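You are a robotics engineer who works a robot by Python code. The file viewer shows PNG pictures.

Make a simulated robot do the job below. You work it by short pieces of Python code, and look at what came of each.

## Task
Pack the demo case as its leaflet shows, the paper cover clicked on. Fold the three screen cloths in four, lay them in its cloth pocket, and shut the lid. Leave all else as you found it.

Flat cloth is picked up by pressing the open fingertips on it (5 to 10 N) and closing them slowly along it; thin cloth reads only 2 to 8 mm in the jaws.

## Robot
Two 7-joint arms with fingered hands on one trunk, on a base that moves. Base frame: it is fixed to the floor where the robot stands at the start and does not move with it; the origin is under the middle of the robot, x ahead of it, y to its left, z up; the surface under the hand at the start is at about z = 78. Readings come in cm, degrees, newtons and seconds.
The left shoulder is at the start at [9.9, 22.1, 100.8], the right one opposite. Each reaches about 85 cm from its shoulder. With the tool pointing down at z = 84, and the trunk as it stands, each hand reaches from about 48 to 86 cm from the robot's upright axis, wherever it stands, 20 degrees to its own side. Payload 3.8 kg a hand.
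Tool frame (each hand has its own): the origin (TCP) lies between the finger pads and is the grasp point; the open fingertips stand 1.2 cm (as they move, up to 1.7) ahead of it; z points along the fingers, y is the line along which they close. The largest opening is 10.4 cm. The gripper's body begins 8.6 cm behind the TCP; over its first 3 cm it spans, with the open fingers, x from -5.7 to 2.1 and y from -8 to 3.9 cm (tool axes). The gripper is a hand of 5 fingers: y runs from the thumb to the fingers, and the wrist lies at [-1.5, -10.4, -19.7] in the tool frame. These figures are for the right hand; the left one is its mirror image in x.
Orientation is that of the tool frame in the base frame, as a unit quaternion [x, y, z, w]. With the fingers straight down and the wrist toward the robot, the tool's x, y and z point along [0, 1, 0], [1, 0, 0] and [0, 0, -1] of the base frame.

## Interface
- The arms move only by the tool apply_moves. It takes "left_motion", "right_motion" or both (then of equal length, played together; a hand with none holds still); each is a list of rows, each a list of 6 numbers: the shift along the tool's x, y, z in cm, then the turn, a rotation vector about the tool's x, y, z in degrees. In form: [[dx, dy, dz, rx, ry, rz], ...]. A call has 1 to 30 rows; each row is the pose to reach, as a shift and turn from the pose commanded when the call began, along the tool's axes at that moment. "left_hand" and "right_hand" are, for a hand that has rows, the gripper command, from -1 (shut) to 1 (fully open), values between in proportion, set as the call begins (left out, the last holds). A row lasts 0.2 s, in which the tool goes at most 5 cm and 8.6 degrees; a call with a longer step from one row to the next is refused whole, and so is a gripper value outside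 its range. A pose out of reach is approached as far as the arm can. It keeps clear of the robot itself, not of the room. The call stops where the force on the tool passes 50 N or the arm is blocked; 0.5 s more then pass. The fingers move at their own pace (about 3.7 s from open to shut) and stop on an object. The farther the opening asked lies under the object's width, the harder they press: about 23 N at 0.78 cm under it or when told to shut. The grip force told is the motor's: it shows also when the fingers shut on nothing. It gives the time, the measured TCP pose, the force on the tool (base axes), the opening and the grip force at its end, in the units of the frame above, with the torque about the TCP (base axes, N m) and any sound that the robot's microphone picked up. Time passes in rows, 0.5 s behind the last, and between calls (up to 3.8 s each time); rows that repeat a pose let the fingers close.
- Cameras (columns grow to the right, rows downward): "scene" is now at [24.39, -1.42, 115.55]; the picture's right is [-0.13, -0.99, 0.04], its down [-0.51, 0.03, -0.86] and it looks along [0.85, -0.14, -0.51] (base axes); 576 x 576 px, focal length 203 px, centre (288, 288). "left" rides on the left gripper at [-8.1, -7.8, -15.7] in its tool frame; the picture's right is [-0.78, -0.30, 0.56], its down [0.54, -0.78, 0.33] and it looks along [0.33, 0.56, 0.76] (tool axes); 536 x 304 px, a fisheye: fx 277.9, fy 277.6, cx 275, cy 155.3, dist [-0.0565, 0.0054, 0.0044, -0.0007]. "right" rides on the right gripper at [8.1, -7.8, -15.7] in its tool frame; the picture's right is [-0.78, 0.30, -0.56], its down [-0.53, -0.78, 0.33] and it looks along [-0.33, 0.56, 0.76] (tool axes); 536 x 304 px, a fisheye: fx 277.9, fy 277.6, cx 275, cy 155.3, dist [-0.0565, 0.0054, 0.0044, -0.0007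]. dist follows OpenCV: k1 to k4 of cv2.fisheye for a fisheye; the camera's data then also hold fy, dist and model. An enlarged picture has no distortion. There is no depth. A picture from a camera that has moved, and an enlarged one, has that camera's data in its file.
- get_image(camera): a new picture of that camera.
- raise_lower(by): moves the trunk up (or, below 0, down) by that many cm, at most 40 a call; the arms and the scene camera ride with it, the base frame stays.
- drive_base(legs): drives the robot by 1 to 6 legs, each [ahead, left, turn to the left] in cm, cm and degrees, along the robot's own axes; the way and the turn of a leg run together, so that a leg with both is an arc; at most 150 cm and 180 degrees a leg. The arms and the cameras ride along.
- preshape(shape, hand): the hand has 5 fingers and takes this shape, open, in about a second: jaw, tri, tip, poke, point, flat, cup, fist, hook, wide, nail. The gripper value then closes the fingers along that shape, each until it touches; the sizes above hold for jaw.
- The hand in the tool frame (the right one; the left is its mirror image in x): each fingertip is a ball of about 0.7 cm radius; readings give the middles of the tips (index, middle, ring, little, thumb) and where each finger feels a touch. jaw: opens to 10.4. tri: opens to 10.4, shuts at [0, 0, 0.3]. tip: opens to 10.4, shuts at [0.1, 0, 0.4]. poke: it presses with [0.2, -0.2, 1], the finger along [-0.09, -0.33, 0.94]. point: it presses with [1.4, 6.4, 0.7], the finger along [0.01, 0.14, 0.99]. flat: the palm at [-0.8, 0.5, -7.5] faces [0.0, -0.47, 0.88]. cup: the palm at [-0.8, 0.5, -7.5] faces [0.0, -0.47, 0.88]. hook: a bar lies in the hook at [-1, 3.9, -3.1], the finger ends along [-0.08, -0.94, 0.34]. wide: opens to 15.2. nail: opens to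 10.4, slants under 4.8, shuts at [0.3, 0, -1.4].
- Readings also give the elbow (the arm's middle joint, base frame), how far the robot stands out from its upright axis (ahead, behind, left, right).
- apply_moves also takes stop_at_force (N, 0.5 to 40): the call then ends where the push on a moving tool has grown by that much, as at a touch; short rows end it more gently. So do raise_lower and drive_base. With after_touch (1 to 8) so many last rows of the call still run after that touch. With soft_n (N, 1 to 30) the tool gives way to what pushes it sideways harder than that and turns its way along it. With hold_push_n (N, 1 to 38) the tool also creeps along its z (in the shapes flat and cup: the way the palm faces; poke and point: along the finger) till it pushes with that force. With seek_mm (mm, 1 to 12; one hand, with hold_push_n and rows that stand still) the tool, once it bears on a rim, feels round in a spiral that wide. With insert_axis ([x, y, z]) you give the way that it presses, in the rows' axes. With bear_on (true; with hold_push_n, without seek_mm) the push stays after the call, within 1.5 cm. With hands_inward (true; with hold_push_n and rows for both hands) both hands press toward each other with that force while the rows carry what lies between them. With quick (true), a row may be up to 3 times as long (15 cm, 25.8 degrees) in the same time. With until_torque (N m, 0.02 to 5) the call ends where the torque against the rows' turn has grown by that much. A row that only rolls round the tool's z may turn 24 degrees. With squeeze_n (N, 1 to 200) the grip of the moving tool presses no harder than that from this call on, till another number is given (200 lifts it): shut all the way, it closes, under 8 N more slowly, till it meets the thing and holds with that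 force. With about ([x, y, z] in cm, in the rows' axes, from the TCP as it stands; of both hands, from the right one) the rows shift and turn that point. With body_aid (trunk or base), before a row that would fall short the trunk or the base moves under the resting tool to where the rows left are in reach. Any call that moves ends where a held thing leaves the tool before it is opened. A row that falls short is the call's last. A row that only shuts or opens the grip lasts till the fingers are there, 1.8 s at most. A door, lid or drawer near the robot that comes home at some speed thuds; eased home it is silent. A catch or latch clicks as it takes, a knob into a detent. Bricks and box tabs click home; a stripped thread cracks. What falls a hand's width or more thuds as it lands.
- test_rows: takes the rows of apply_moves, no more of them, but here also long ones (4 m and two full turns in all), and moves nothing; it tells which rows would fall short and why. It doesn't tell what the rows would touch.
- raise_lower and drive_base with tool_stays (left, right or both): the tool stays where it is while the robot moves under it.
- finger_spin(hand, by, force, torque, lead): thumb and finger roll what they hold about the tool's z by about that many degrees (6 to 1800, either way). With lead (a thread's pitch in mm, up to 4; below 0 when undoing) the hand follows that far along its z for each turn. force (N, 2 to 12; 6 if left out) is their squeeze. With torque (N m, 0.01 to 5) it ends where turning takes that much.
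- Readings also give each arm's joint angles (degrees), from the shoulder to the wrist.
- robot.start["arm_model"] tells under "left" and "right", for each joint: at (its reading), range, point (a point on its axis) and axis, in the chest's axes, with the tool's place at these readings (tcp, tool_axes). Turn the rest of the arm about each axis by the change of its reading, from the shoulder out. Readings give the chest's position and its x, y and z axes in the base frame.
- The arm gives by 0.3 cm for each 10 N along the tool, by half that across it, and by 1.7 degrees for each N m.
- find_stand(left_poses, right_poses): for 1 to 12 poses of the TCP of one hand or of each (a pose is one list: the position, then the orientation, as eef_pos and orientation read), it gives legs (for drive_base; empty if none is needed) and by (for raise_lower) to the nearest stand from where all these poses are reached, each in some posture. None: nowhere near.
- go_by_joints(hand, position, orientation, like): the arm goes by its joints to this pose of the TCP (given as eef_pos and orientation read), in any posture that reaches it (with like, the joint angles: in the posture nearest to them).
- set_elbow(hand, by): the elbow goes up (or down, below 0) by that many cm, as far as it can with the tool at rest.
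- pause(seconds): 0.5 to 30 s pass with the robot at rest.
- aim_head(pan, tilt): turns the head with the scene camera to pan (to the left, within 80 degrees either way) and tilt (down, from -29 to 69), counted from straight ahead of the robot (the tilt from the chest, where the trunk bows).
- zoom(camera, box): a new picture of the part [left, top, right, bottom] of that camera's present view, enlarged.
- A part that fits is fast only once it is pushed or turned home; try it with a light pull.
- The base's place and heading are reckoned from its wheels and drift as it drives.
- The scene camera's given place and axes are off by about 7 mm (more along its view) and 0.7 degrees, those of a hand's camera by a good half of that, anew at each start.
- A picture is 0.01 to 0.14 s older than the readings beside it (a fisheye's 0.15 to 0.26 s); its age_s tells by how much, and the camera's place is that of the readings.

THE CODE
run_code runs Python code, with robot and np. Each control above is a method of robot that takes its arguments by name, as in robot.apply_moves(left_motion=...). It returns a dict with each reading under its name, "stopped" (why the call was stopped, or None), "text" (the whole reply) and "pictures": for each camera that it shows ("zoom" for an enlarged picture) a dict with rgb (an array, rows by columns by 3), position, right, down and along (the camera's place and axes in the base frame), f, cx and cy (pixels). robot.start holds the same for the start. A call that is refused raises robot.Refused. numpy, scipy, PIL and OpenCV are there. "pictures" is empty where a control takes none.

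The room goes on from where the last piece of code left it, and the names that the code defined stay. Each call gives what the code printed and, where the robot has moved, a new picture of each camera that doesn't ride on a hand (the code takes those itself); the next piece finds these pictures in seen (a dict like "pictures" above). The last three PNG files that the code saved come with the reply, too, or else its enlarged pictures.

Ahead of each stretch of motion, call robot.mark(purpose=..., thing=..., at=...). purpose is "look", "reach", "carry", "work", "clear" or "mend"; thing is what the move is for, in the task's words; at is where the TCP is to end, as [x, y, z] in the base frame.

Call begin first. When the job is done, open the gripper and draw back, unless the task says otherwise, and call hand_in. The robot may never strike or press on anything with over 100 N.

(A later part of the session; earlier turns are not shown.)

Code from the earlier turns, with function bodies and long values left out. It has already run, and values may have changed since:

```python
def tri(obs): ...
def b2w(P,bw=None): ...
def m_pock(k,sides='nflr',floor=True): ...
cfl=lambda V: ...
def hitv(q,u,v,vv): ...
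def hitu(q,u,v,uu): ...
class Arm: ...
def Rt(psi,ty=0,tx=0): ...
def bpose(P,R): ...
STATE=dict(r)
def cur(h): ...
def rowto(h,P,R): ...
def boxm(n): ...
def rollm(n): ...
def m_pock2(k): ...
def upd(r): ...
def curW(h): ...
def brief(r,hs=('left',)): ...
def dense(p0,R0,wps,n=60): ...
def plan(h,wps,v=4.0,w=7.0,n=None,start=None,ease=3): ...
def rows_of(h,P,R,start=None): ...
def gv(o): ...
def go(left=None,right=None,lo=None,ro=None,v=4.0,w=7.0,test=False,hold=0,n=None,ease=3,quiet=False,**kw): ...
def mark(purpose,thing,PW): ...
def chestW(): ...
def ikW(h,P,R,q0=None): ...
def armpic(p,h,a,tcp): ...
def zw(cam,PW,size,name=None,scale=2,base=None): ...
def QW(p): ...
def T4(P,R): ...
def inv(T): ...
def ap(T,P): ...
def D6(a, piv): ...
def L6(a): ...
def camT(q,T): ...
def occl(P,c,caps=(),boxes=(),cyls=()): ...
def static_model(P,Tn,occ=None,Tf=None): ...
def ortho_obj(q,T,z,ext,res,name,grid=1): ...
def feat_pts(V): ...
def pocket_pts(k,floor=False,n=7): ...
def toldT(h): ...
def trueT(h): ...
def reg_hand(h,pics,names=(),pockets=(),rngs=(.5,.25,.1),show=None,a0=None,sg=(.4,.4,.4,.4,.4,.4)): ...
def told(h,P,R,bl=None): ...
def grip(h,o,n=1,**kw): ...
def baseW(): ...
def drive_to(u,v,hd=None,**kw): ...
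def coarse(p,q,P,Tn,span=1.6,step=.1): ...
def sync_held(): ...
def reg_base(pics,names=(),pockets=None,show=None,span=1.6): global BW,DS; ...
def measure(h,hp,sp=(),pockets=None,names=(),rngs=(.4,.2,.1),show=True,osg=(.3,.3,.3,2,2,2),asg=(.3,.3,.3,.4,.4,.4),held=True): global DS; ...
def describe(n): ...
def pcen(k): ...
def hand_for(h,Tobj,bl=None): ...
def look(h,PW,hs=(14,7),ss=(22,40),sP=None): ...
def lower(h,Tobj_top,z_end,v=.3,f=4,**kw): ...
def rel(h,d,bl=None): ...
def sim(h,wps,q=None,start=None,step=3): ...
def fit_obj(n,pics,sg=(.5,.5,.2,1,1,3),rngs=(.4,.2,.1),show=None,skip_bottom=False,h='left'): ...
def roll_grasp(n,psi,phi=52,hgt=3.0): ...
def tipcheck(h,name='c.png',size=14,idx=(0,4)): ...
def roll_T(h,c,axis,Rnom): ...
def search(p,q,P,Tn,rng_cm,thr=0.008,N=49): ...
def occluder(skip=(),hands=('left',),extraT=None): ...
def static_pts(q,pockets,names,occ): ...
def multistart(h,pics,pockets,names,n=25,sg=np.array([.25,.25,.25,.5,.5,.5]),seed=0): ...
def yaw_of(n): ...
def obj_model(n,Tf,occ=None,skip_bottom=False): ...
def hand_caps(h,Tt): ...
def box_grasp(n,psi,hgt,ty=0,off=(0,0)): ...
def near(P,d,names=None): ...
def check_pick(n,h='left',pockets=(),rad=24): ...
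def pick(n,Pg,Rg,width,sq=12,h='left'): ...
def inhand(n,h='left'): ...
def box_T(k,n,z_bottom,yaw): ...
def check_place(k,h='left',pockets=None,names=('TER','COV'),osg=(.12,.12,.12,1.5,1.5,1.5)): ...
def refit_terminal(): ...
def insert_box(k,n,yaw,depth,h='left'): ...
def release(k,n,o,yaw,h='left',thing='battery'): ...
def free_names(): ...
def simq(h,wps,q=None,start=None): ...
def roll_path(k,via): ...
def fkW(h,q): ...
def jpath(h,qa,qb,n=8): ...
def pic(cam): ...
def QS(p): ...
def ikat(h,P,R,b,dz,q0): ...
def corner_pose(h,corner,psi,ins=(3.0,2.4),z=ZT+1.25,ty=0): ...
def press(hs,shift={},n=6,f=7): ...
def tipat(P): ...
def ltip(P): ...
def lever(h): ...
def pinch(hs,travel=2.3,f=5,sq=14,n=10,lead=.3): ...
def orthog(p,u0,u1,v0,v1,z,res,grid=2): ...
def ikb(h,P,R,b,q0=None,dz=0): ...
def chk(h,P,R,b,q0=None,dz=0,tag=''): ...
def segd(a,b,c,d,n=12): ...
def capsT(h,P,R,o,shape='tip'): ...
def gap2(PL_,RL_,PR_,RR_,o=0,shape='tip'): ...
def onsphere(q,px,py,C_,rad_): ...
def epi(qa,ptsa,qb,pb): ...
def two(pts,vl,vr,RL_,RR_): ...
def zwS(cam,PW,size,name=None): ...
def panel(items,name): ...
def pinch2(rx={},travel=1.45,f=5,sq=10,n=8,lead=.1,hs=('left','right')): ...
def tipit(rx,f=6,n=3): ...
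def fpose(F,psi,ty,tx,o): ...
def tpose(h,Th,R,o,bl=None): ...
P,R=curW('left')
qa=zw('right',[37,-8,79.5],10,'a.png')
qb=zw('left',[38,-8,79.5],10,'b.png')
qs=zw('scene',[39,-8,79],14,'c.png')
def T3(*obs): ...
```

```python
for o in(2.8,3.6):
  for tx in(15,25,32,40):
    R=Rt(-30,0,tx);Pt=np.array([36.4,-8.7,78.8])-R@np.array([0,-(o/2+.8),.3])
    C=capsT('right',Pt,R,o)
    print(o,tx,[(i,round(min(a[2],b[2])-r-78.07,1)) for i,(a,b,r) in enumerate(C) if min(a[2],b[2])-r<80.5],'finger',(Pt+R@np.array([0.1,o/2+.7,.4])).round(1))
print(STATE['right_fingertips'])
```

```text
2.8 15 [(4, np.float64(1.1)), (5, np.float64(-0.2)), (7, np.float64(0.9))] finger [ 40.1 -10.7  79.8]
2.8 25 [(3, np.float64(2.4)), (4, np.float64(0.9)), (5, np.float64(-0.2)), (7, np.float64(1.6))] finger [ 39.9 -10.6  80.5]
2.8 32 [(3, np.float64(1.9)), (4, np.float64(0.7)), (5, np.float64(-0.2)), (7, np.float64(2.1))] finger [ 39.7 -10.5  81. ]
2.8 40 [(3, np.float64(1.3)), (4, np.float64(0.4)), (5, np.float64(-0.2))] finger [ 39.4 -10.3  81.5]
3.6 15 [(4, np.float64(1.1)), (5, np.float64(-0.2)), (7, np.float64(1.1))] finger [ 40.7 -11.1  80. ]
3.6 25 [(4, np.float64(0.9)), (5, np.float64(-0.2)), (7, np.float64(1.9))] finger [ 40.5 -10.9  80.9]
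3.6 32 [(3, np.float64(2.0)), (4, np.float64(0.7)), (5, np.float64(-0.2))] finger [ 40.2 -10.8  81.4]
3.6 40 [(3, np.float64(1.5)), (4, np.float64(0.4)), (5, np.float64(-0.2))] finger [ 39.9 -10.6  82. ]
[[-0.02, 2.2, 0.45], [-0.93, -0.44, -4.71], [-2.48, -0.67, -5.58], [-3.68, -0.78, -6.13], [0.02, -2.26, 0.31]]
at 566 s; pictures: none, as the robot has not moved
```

```python
Rr=Rt(-30,0,28);o=3.0
PL_=np.array([44.3,-10.0,81.4]);RL_=curW('left')[1]
wr=[tpose('right',[32.6,-5.9,80.2],Rr,o,1.0),tpose('right',[33.8,-6.7,78.88],Rr,o,.5),tpose('right',[36.3,-8.55,78.85],Rr,o)]
print(gap2(PL_,RL_,wr[-1][0],Rr,o))
PLn=go(left=[(PL_,RL_)],right=wr[:2],test=True)
mark('reach','purple screen cloth',wr[-1][0])
r=go(left=[(PL_,RL_)],right=wr[:2],ro=o,v=2,w=6)
print(ap(trueT('right'),np.array(STATE['right_fingertips']))[[0,4]])
qa=zw('right',[36,-8,79.3],8,'a.png');qb=zw('left',[36,-8,79.3],10,'b.png')
```

```text
(np.float64(3.1), (7, 7))
8 rows: every row is in reach
left 
t 568.0 stopped: None [('right_touch', [None, None, None, None, [0.3, -2.5, 1.18]])]
  left W [44.21 -9.99 81.46] F [-0.3, 0.0, 0.2] T [0.01, -0.03, 0.03] open 0.0 grip 14.3 elbow [ 19.35  20.26 102.69] q [63.9, 8.3, -60.5, 57.3, 81.4, -67.0, -56.1]
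  right W [35.2  -7.46 80.06] F [-2.7, 0.1, 4.3] T [0.03, 0.05, 0.04] open 2.84 grip 0.1 elbow [ 10.33 -31.5   93.61] q [40.1, 17.2, -78.8, 102.8, -27.9, -107.6, 95.6]
[[37.16 -8.55 80.98]
 [33.6  -6.65 79.09]]
at 568 s; pictures: scene, a.png, b.png
```

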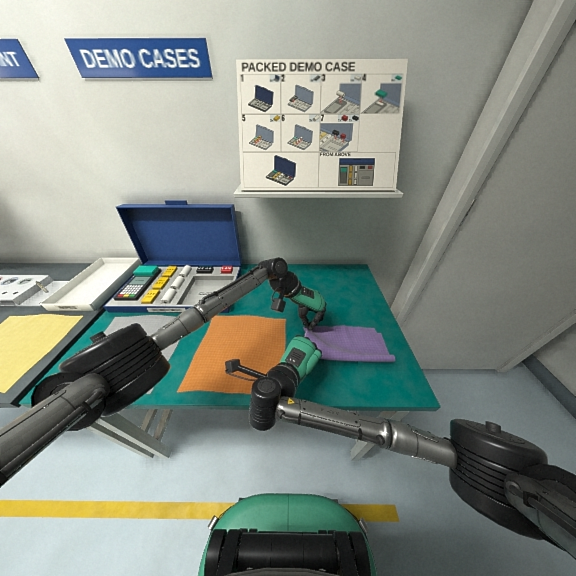

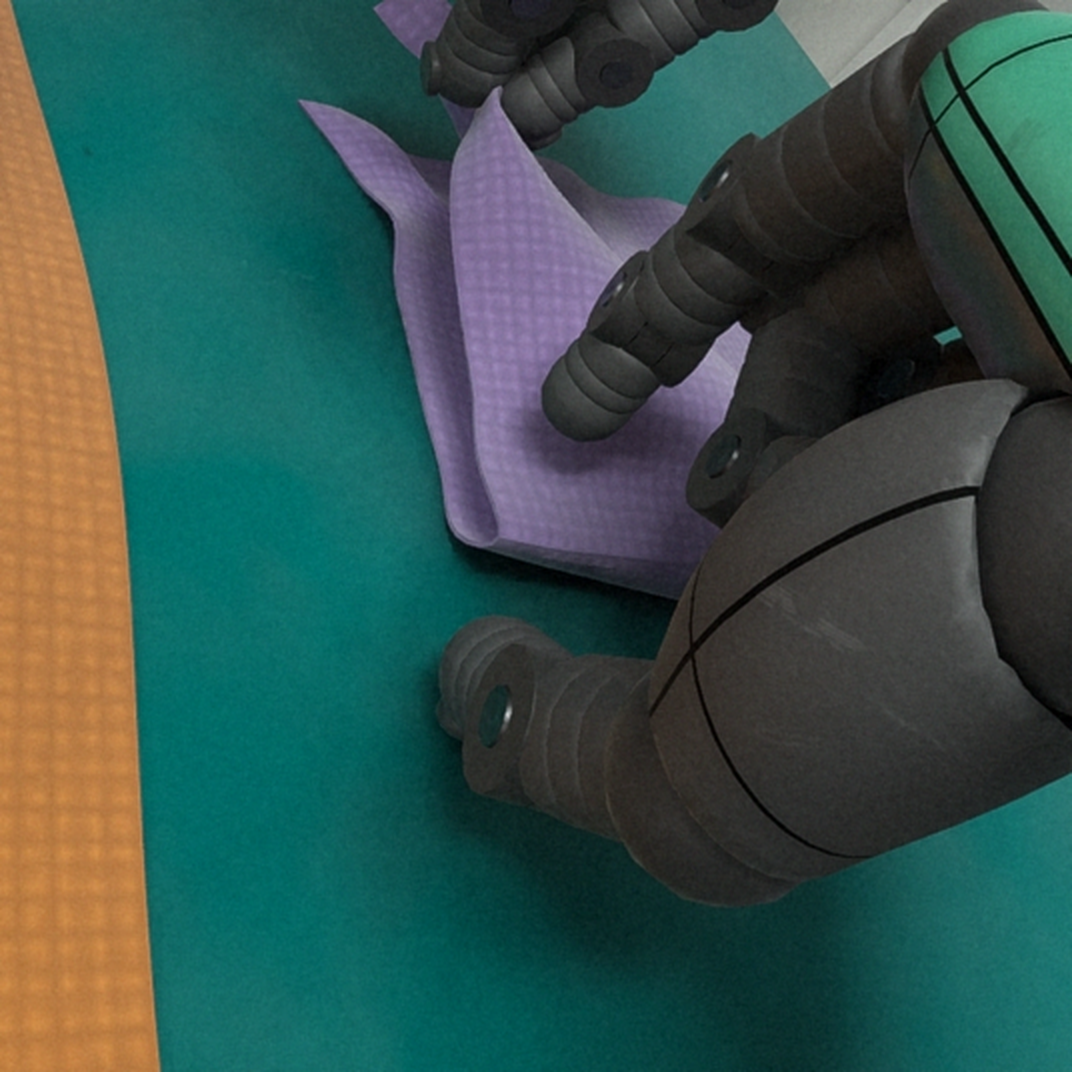

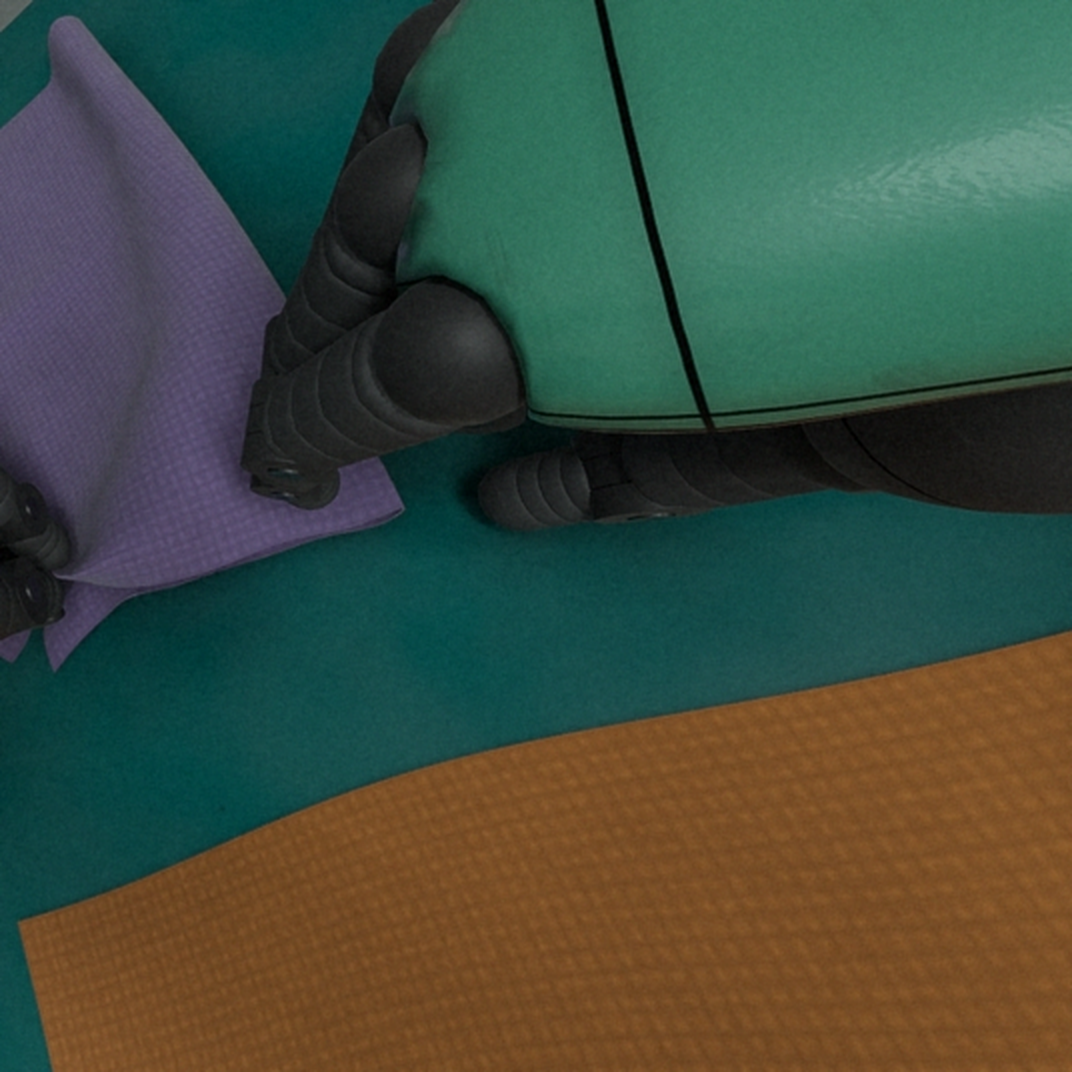

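```python
qa=zwS('right',[35.6,-7.4,79.0],4,'a.png');qb=zwS('left',[35.6,-7.4,79.0],5,'b.png')
print(robot.start['arm_model']['right'].keys() if isinstance(robot.start['arm_model']['right'],dict) else None)
print([j['range'] for j in robot.start['arm_model']['right']['joints']] if 'joints' in robot.start['arm_model']['right'] else '')
```

```text
dict_keys(['at', 'range', 'point', 'axis', 'slides', 'tcp', 'tool_axes'])
at 568 s; pictures: a.png, b.png
```

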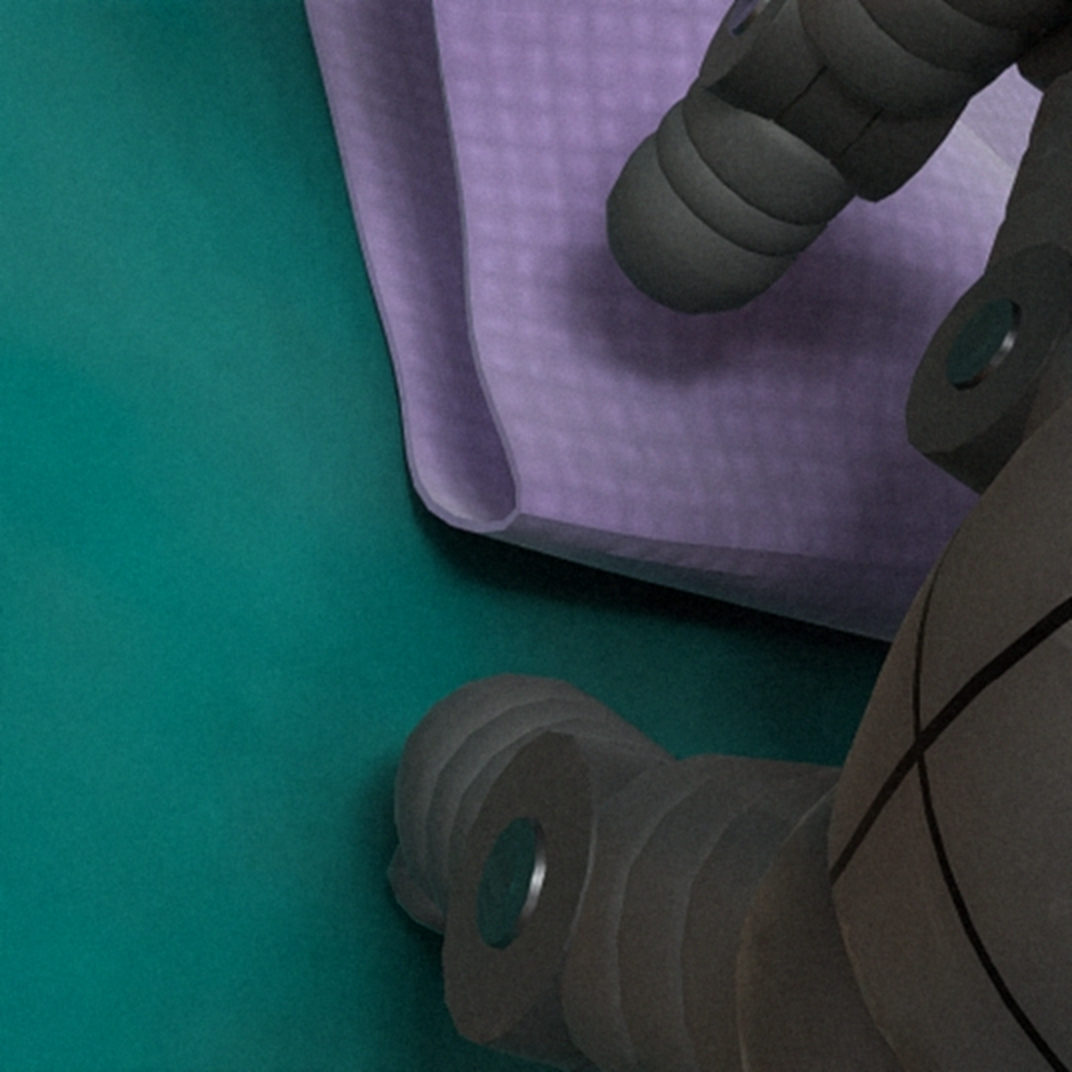

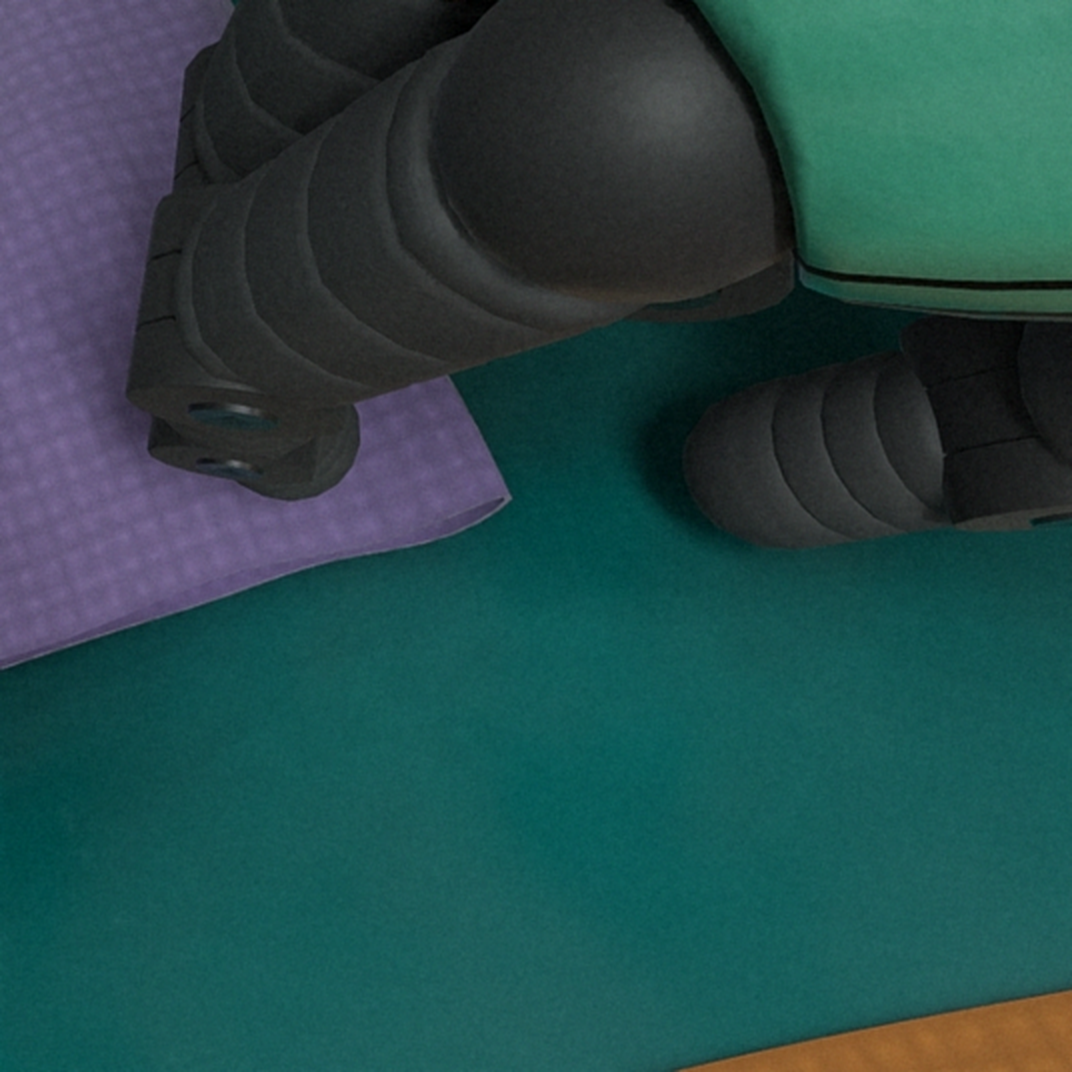

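```python
print(robot.start['arm_model']['right']['range'])
o=2.84
Pg,Rg=fpose([38.45,-9.15,79.15],-8,0,1.0,o)
print(Pg,gap2(*curW('left'),Pg,Rg,o));chk('right',Pg,Rg,(-10.21,-3.41))
P,R=curW('right')
wr=[(P+[0,-.2,1.0],R,.6),told('right',Pg+[0,0,1.4],Rg,.6),told('right',Pg,Rg)]
PLn=go(right=wr,test=True)
print(min(gap2(*curW('left'),p,R_,o)[0] for p,R_ in zip(*PLn['right'])))
```

```text
[[-66.0, 170.0], [-23.0, 147.0], [-147.0, 147.0], [2.0, 144.0], [-164.0, 164.0], [-115.0, 115.0], [-172.0, 172.0]]
[36.26 -8.84 79.52] (np.float64(1.7), (17, 17))
 r [36.3 -8.8 79.5] [ 43.  31. -65. 111.   9. -87.  74.] err 0.01 m 28 elb [ 11. -38.  97.] wr [25. -9. 99.] d 40
8 rows: every row is in reach
right 
1.8
at 568 s; pictures: scene
```

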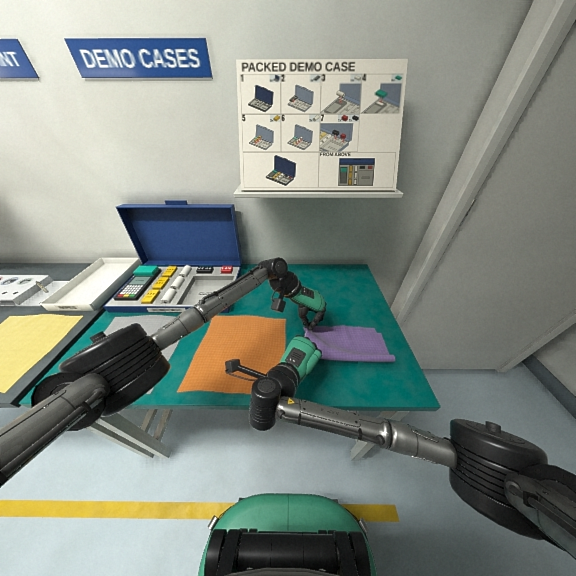

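```python
Pg,Rg=fpose([38.45,-9.15,79.15],-8,5,1.0,o)
wr=[(P+[0,-.2,1.0],R,.6),told('right',Pg+[0,0,1.4],Rg,.6),told('right',Pg,Rg)]
mark('reach','purple screen cloth',Pg)
r=go(right=wr,v=1.5,w=6,quiet=True)
r=press(('right',),n=5,f=4);lever('right')
print(ap(trueT('right'),np.array(STATE['right_fingertips']))[[0,4]])
qa=zwS('right',[36.3,-8.4,79.0],6,'a.png');qb=zwS('left',[36.3,-8.4,79.0],7,'b.png')
```

```text
t 571.9 stopped: None [('left_mean force', [-0.29, -0.03, -0.11]), ('right_mean force', [-0.15, -0.14, 3.54]), ('right_touch', [None, None, None, None, [-0.31, -2.62, 1.12]])]
  right W [36.31 -9.05 79.11] F [-0.5, -0.7, 5.1] T [-0.01, -0.03, 0.01] open 2.8 grip 0.0 elbow [  9.45 -39.49  96.59] q [40.7, 33.3, -63.7, 112.5, 9.7, -81.8, 75.6]
right F tool [-0.2 -0.5 -5.1] load centre y 0.64
[[38.6  -9.35 79.01]
 [34.14 -8.82 79.06]]
at 573 s; pictures: scene, a.png, b.png
```

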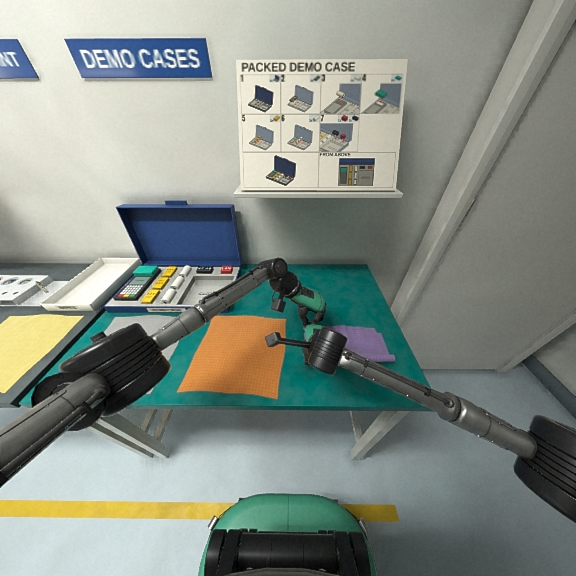

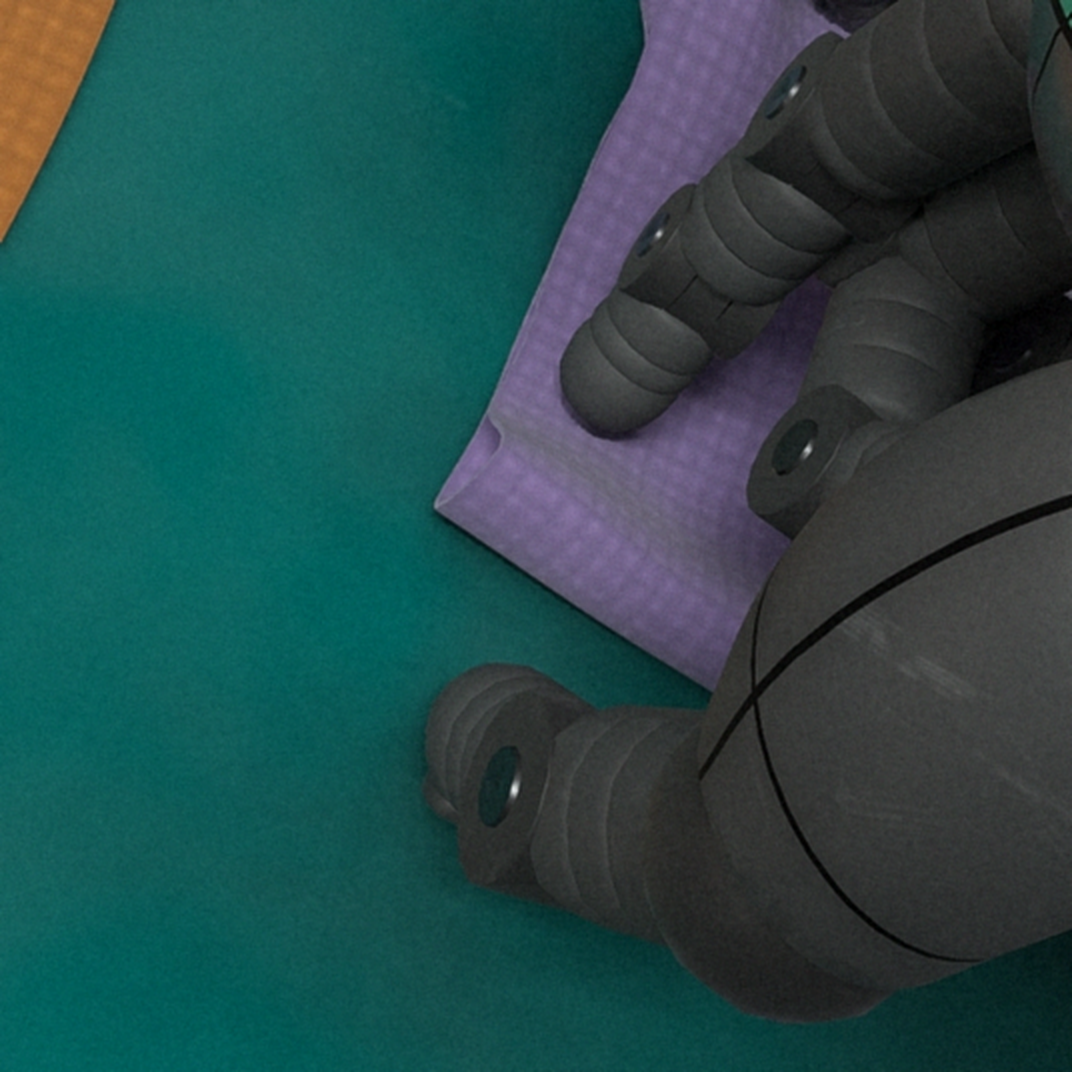

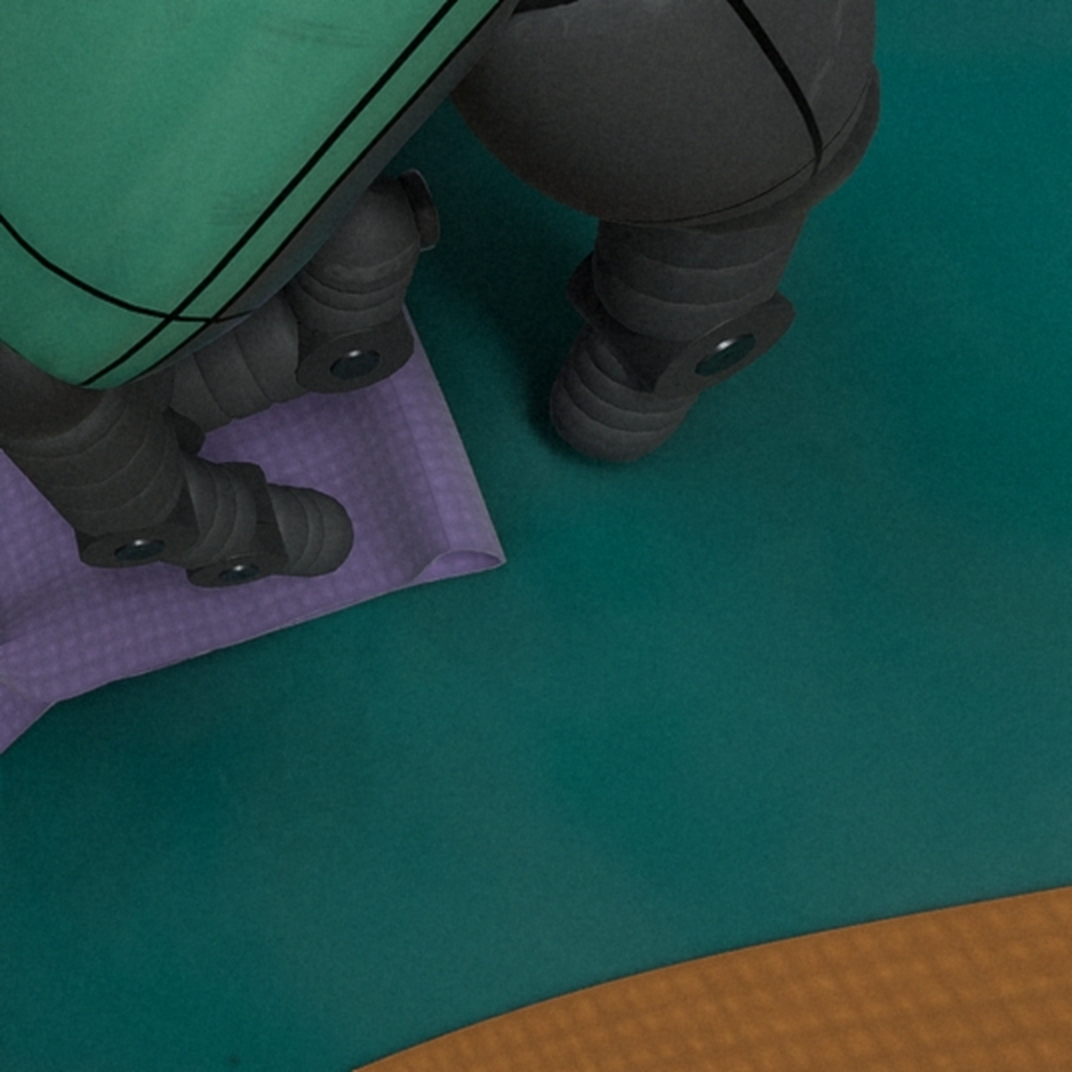

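```python
mark('reach','purple screen cloth',curW('right')[0]+[1.4,0,0])
rows=[[0,min(.8,.26*k+.1),0,-.3,0,0] for k in range(1,5)]
r=upd(robot.apply_moves(right_motion=rows,right_hand=gv(1.3),hold_push_n=5,squeeze_n=10));brief(r,('right',));lever('right')
print(ap(trueT('right'),np.array(STATE['right_fingertips']))[[0,4]])
qa=zwS('right',[36.8,-8.4,79.0],5,'a.png');qb=zwS('left',[36.8,-8.4,79.0],6,'b.png')
```

```text
t 573.9 stopped: None []
  right W [37.02 -9.12 78.98] F [-0.3, -0.2, 0.6] T [0.02, -0.04, 0.02] open 1.16 grip 5.1 elbow [  9.59 -39.32  96.69] q [40.9, 33.1, -63.5, 111.2, 9.6, -80.7, 75.2]
right F tool [-0.1 -0.3 -0.6] load centre y 7.12
[[37.69 -8.97 79.07]
 [36.22 -8.91 79.14]]
at 576 s; pictures: scene, a.png, b.png
```

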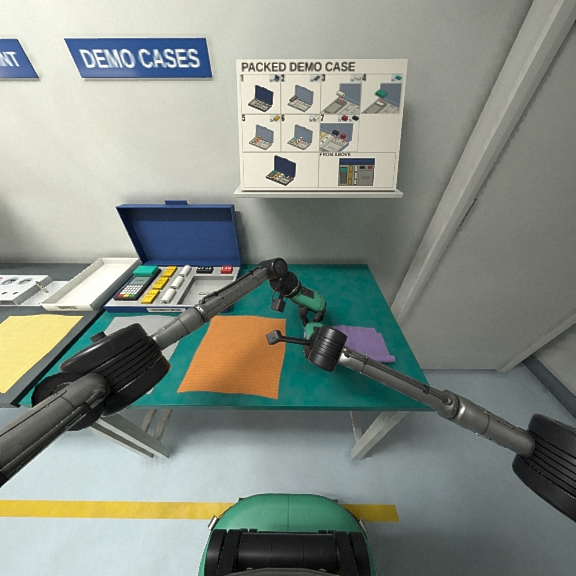

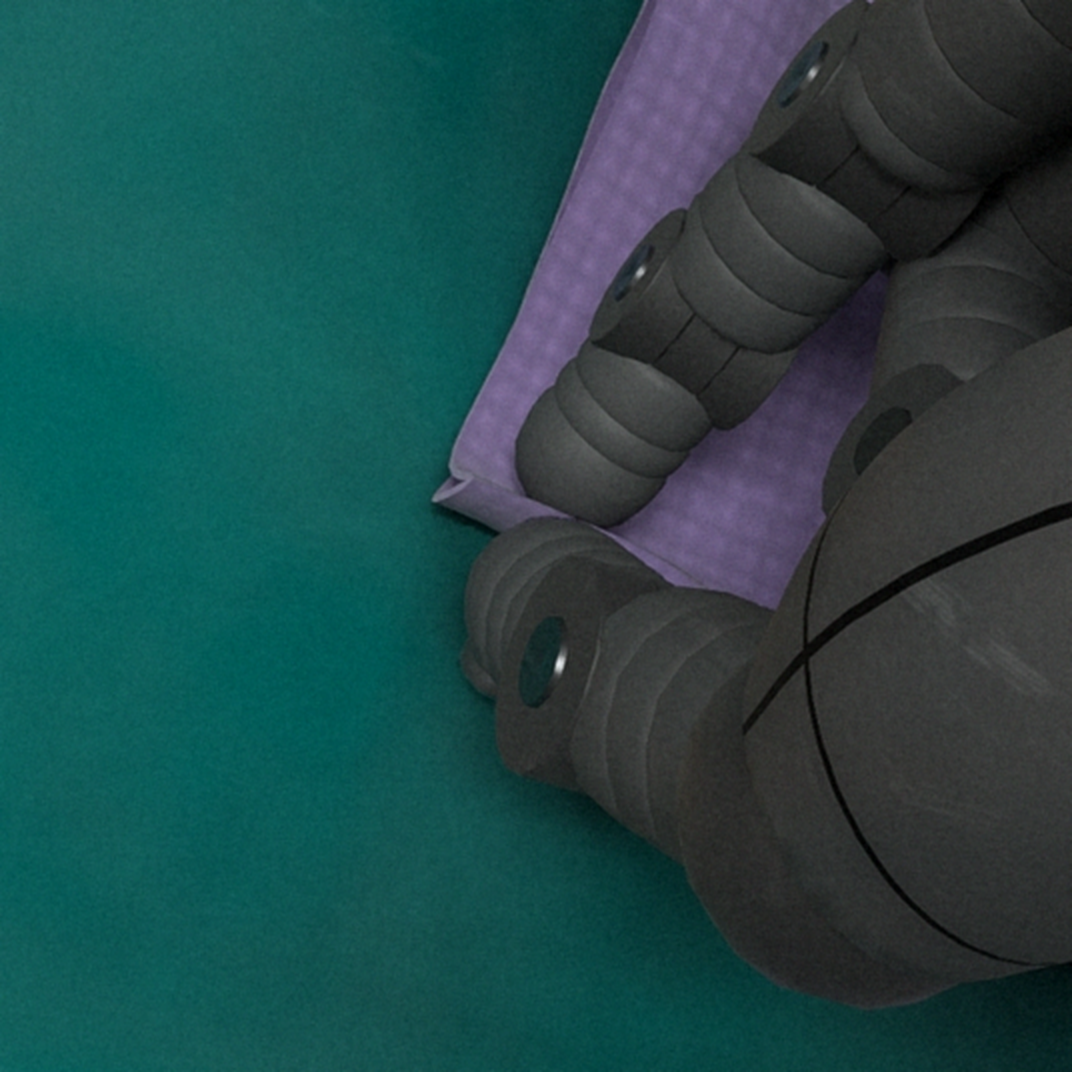

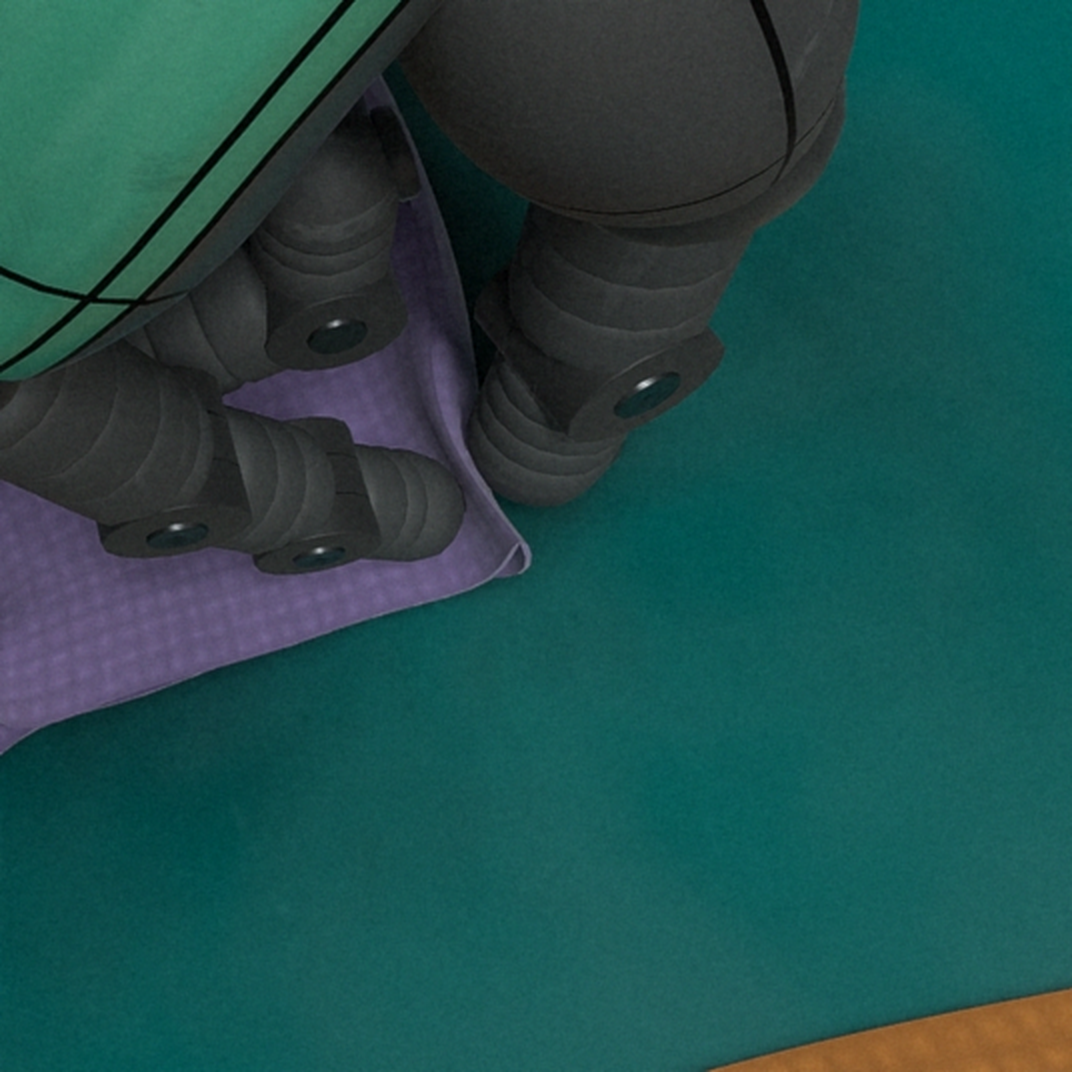

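```python
r=upd(robot.apply_moves(right_motion=[[0]*6]*3,right_hand=-1,squeeze_n=10));brief(r,('right',));print(STATE['right_fingertips'])
P,R=curW('right')
mark('work','purple screen cloth',P+[0,0,2.5])
r=go(right=[(P+[0.3,0,2.4],R)],v=.9,hold=1);print(STATE['right_fingertips'])
qa=zwS('right',[37.3,-8.4,80.5],6,'a.png');qb=zwS('left',[38.3,-8.4,80.5],8,'b.png')
```

```text
t 581.1 stopped: None [('left_mean force', [-0.35, -0.04, -0.2]), ('right_mean force', [0.08, 0.02, 2.34])]
  right W [37.05 -9.14 79.03] F [0.2, -0.1, 2.4] T [0.04, -0.06, 0.03] open 0.4 grip 10.2 elbow [  9.59 -39.32  96.69] q [41.0, 33.1, -63.5, 111.3, 9.6, -80.7, 75.2]
[[0.22, 0.56, 0.31], [-0.76, -0.24, -5.65], [-2.58, -0.59, -6.37], [-3.75, -0.61, -6.98], [-0.03, -0.91, 0.19]]
t 582.7 stopped: None []
  right W [37.39 -9.1  81.35] F [0.0, 0.1, -0.5] T [0.0, -0.05, 0.01] open 0.4 grip 10.0 elbow [ 10.25 -39.3   97.1 ] q [42.5, 32.9, -61.8, 113.2, 11.7, -83.7, 73.8]
[[0.22, 0.56, 0.31], [-0.74, -0.13, -5.77], [-2.46, -0.43, -6.47], [-3.73, -0.48, -7.01], [-0.03, -0.91, 0.19]]
at 585 s; pictures: scene, a.png, b.png
```

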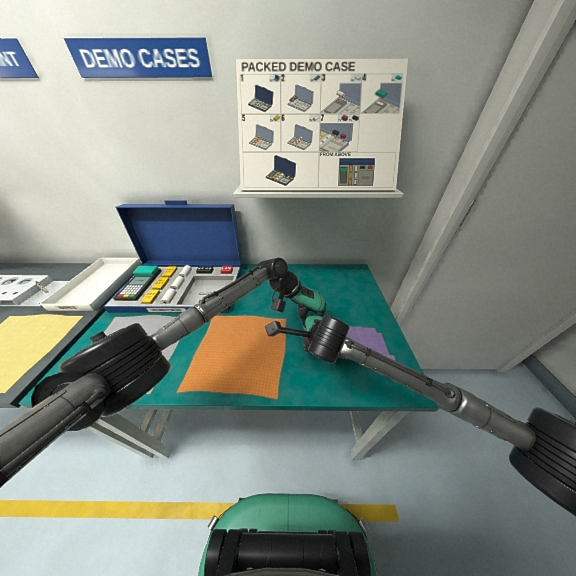

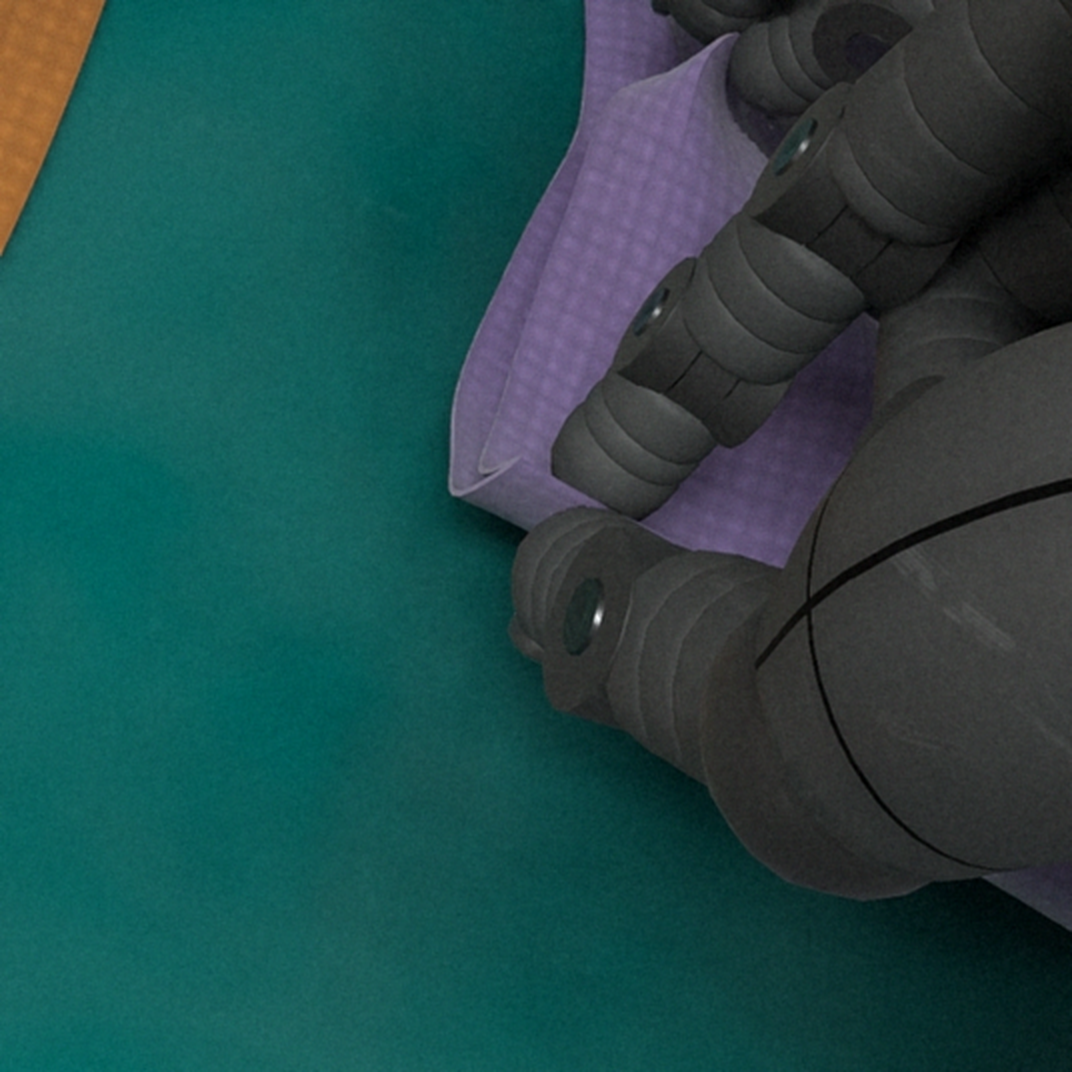

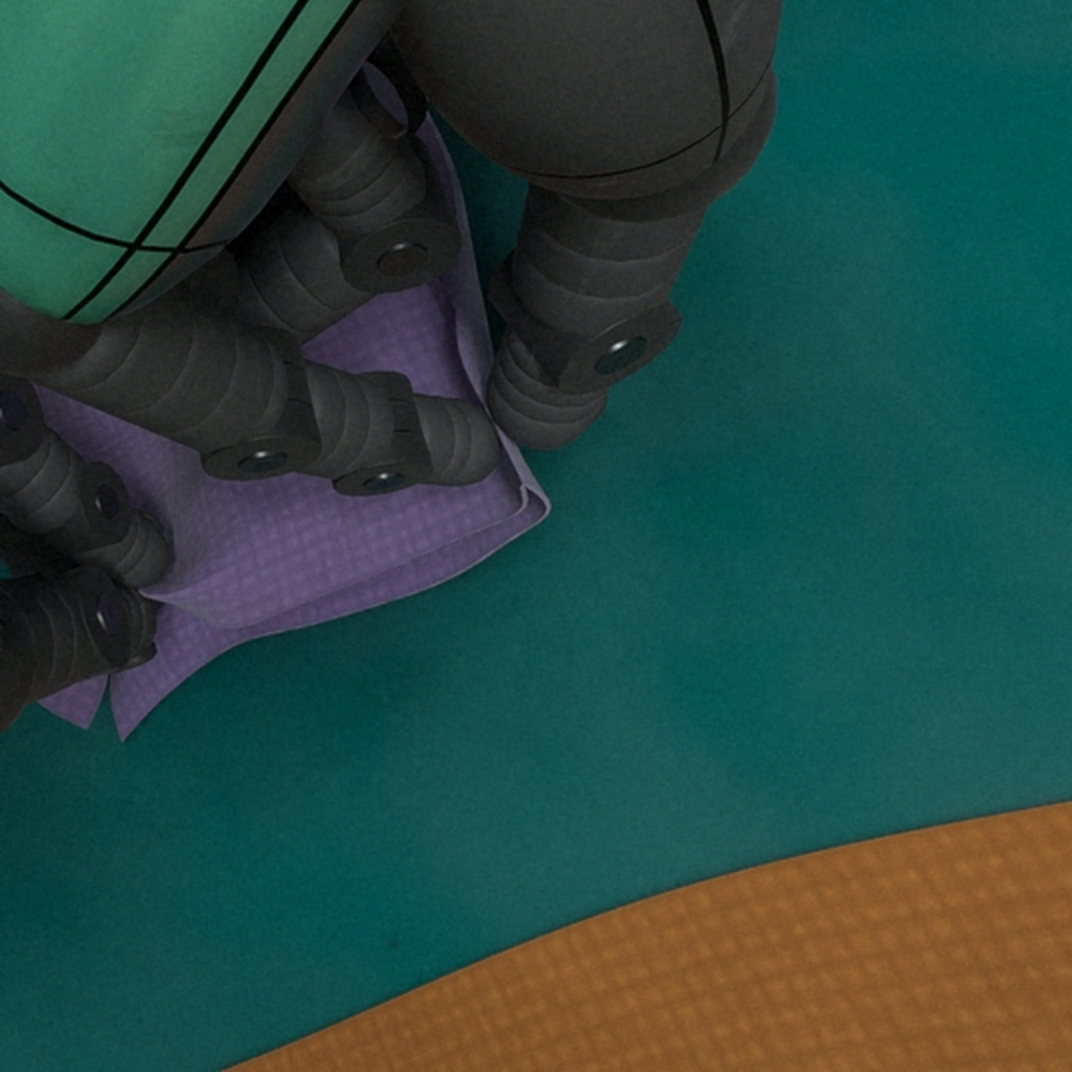

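```python
PL_,RL_=curW('left');PR,RR=curW('right')
Rl=Rt(0,-55,0);Pw=np.array([38.5,1.5,87.0])
chk('left',Pw,Rl,(-10.21,-3.41));chk('left',[39,-8.5,83.5],Rl,(-10.21,-3.41));chk('right',[39.5,-9.3,93.5],Rt(0,20,0),(-10.21,-3.41))
print(gap2([39,-8.5,83.5],Rl,[39.5,-9.3,93.5],Rt(0,20,0),2,'tri'))
P1=np.array([44.2,-10.2,80.2])
wl=[(P1+[.3,1.5,3.5],RL_,1.5),(np.array([42.5,-1.5,87.5]),Rt(-50,-25,0),3),(Pw,Rl)]
wr=[(PR+[.1,0,.5],RR,.3),(np.array([38.3,-9.3,86.5]),Rt(-4,12,0),2),(np.array([39.5,-9.3,93.5]),Rt(0,20,0))]
Pl,Rl_=plan('left',wl,start=(P1,RL_),n=22);Pr,Rr_=plan('right',wr,n=22)
print(len(Pl),len(Pr),[gap2(a,b,c,d,3,'tri')[0] for a,b,c,d in zip(Pl,Rl_,Pr,Rr_)], gap2(P1,RL_,PR,RR,2,'tri'))
```

```text
l [38.5  1.5 87. ] [ 21.  46. -36. 112.  57. -32.  54.] err 0.00 m 32 elb [ 2. 38. 97.] wr [28. 19. 97.] d 40
 l [39.  -8.5 83.5] [ 22.  26. -41. 103.  37. -35.  59.] err 0.00 m 41 elb [ 3. 30. 92.] wr [29.  9. 94.] d 43
 r [39.5 -9.3 93.5] [ 58.  46. -58. 119.  42. -71.  71.] err 0.01 m 25 elb [ 12. -45. 105.] wr [ 29. -17. 112.] d 37
(np.float64(5.0), (1, 7))
22 22 [np.float64(0.6), np.float64(0.7), np.float64(0.9), np.float64(0.9), np.float64(0.8), np.float64(1.0), np.float64(1.5), np.float64(2.0), np.float64(2.5), np.float64(2.9), np.float64(3.3), np.float64(3.7), np.float64(4.1), np.float64(4.5), np.float64(5.0), np.float64(5.6), np.float64(6.2), np.float64(6.9), np.float64(7.6), np.float64(8.3), np.float64(8.8), np.float64(9.1)] (np.float64(0.7), (16, 16))
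at 585 s; pictures: none, as the robot has not moved
```

```python
def play(PLs,hands={},quiet=False,**kw):
    N=max(len(P) for P,R in PLs.values())
    PLs={h:(np.vstack([P]+[P[-1:]]*(N-len(P))),np.concatenate([R]+[R[-1:]]*(N-len(R)))) for h,(P,R) in PLs.items()}
    nc=int(np.ceil(N/30));cuts=np.linspace(0,N,nc+1).round().astype(int)
    for a,b in zip(cuts[:-1],cuts[1:]):
        args={h+'_motion':rows_of(h,PLs[h][0][a:b],PLs[h][1][a:b]) for h in PLs}
        if a==0: args.update({h+'_hand':(-1 if o_ is None else gv(o_)) for h,o_ in hands.items()})
        r=upd(robot.apply_moves(**args,**kw))
        if r['stopped']: break
    if not quiet: brief(r,tuple(PLs))
    return r
def wait(h,n,PR_):
    p,R=curW(h);return np.vstack([[p]*n,PR_[0]]),np.concatenate([[R]*n,PR_[1]])
wl=[(PL_+[.8,1.5,2.5],RL_,1.5),(np.array([42.5,-1.5,87.5]),Rt(-50,-25,0),3),(Pw,Rl)]
wr=[(np.array([38.3,-9.3,86.5]),Rt(-4,12,0),2),(np.array([39.3,-9.3,93.0]),Rt(0,20,0))]
A=wait('left',3,plan('left',wl,n=18));B=wait('right',7,plan('right',wr,n=18))
print([gap2(A[0][min(i,len(A[0])-1)],A[1][min(i,len(A[0])-1)],B[0][i],B[1][i],3.6,'tri')[0] for i in range(len(B[0]))])
mark('work','purple screen cloth',[39.3,-9.3,93])
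r=play({'left':A,'right':B},{'left':4.2})
qa=zwS('scene',[40,-10,86],26,'a.png');qb=zwS('left',[40,-9,85],20,'b.png');qc=zwS('right',[40,-9,85],20,'c.png')
```

```text
[np.float64(0.6), np.float64(0.6), np.float64(0.6), np.float64(1.0), np.float64(1.6), np.float64(1.3), np.float64(1.2), np.float64(1.3), np.float64(1.7), np.float64(2.2), np.float64(2.8), np.float64(3.4), np.float64(4.1), np.float64(4.5), np.float64(4.9), np.float64(5.2), np.float64(5.7), np.float64(6.2), np.float64(6.9), np.float64(7.5), np.float64(7.9), np.float64(8.2), np.float64(8.5), np.float64(8.7), np.float64(8.8)]
t 591.0 stopped: None []
  left W [38.5   1.54 86.99] F [-0.4, -0.3, 0.4] T [0.05, 0.0, 0.09] open 4.16 grip 0.1 elbow [ 1.91 38.67 97.38] q [22.0, 46.8, -37.2, 112.2, 56.5, -30.8, 55.3]
  right W [39.29 -9.39 92.99] F [0.2, 0.1, -0.3] T [0.0, 0.0, 0.02] open 0.4 grip 9.9 elbow [ 10.75 -42.99 100.62] q [46.8, 40.4, -46.5, 119.6, 37.7, -76.5, 64.6]
at 592 s; pictures: scene, a.png, b.png, c.png
```

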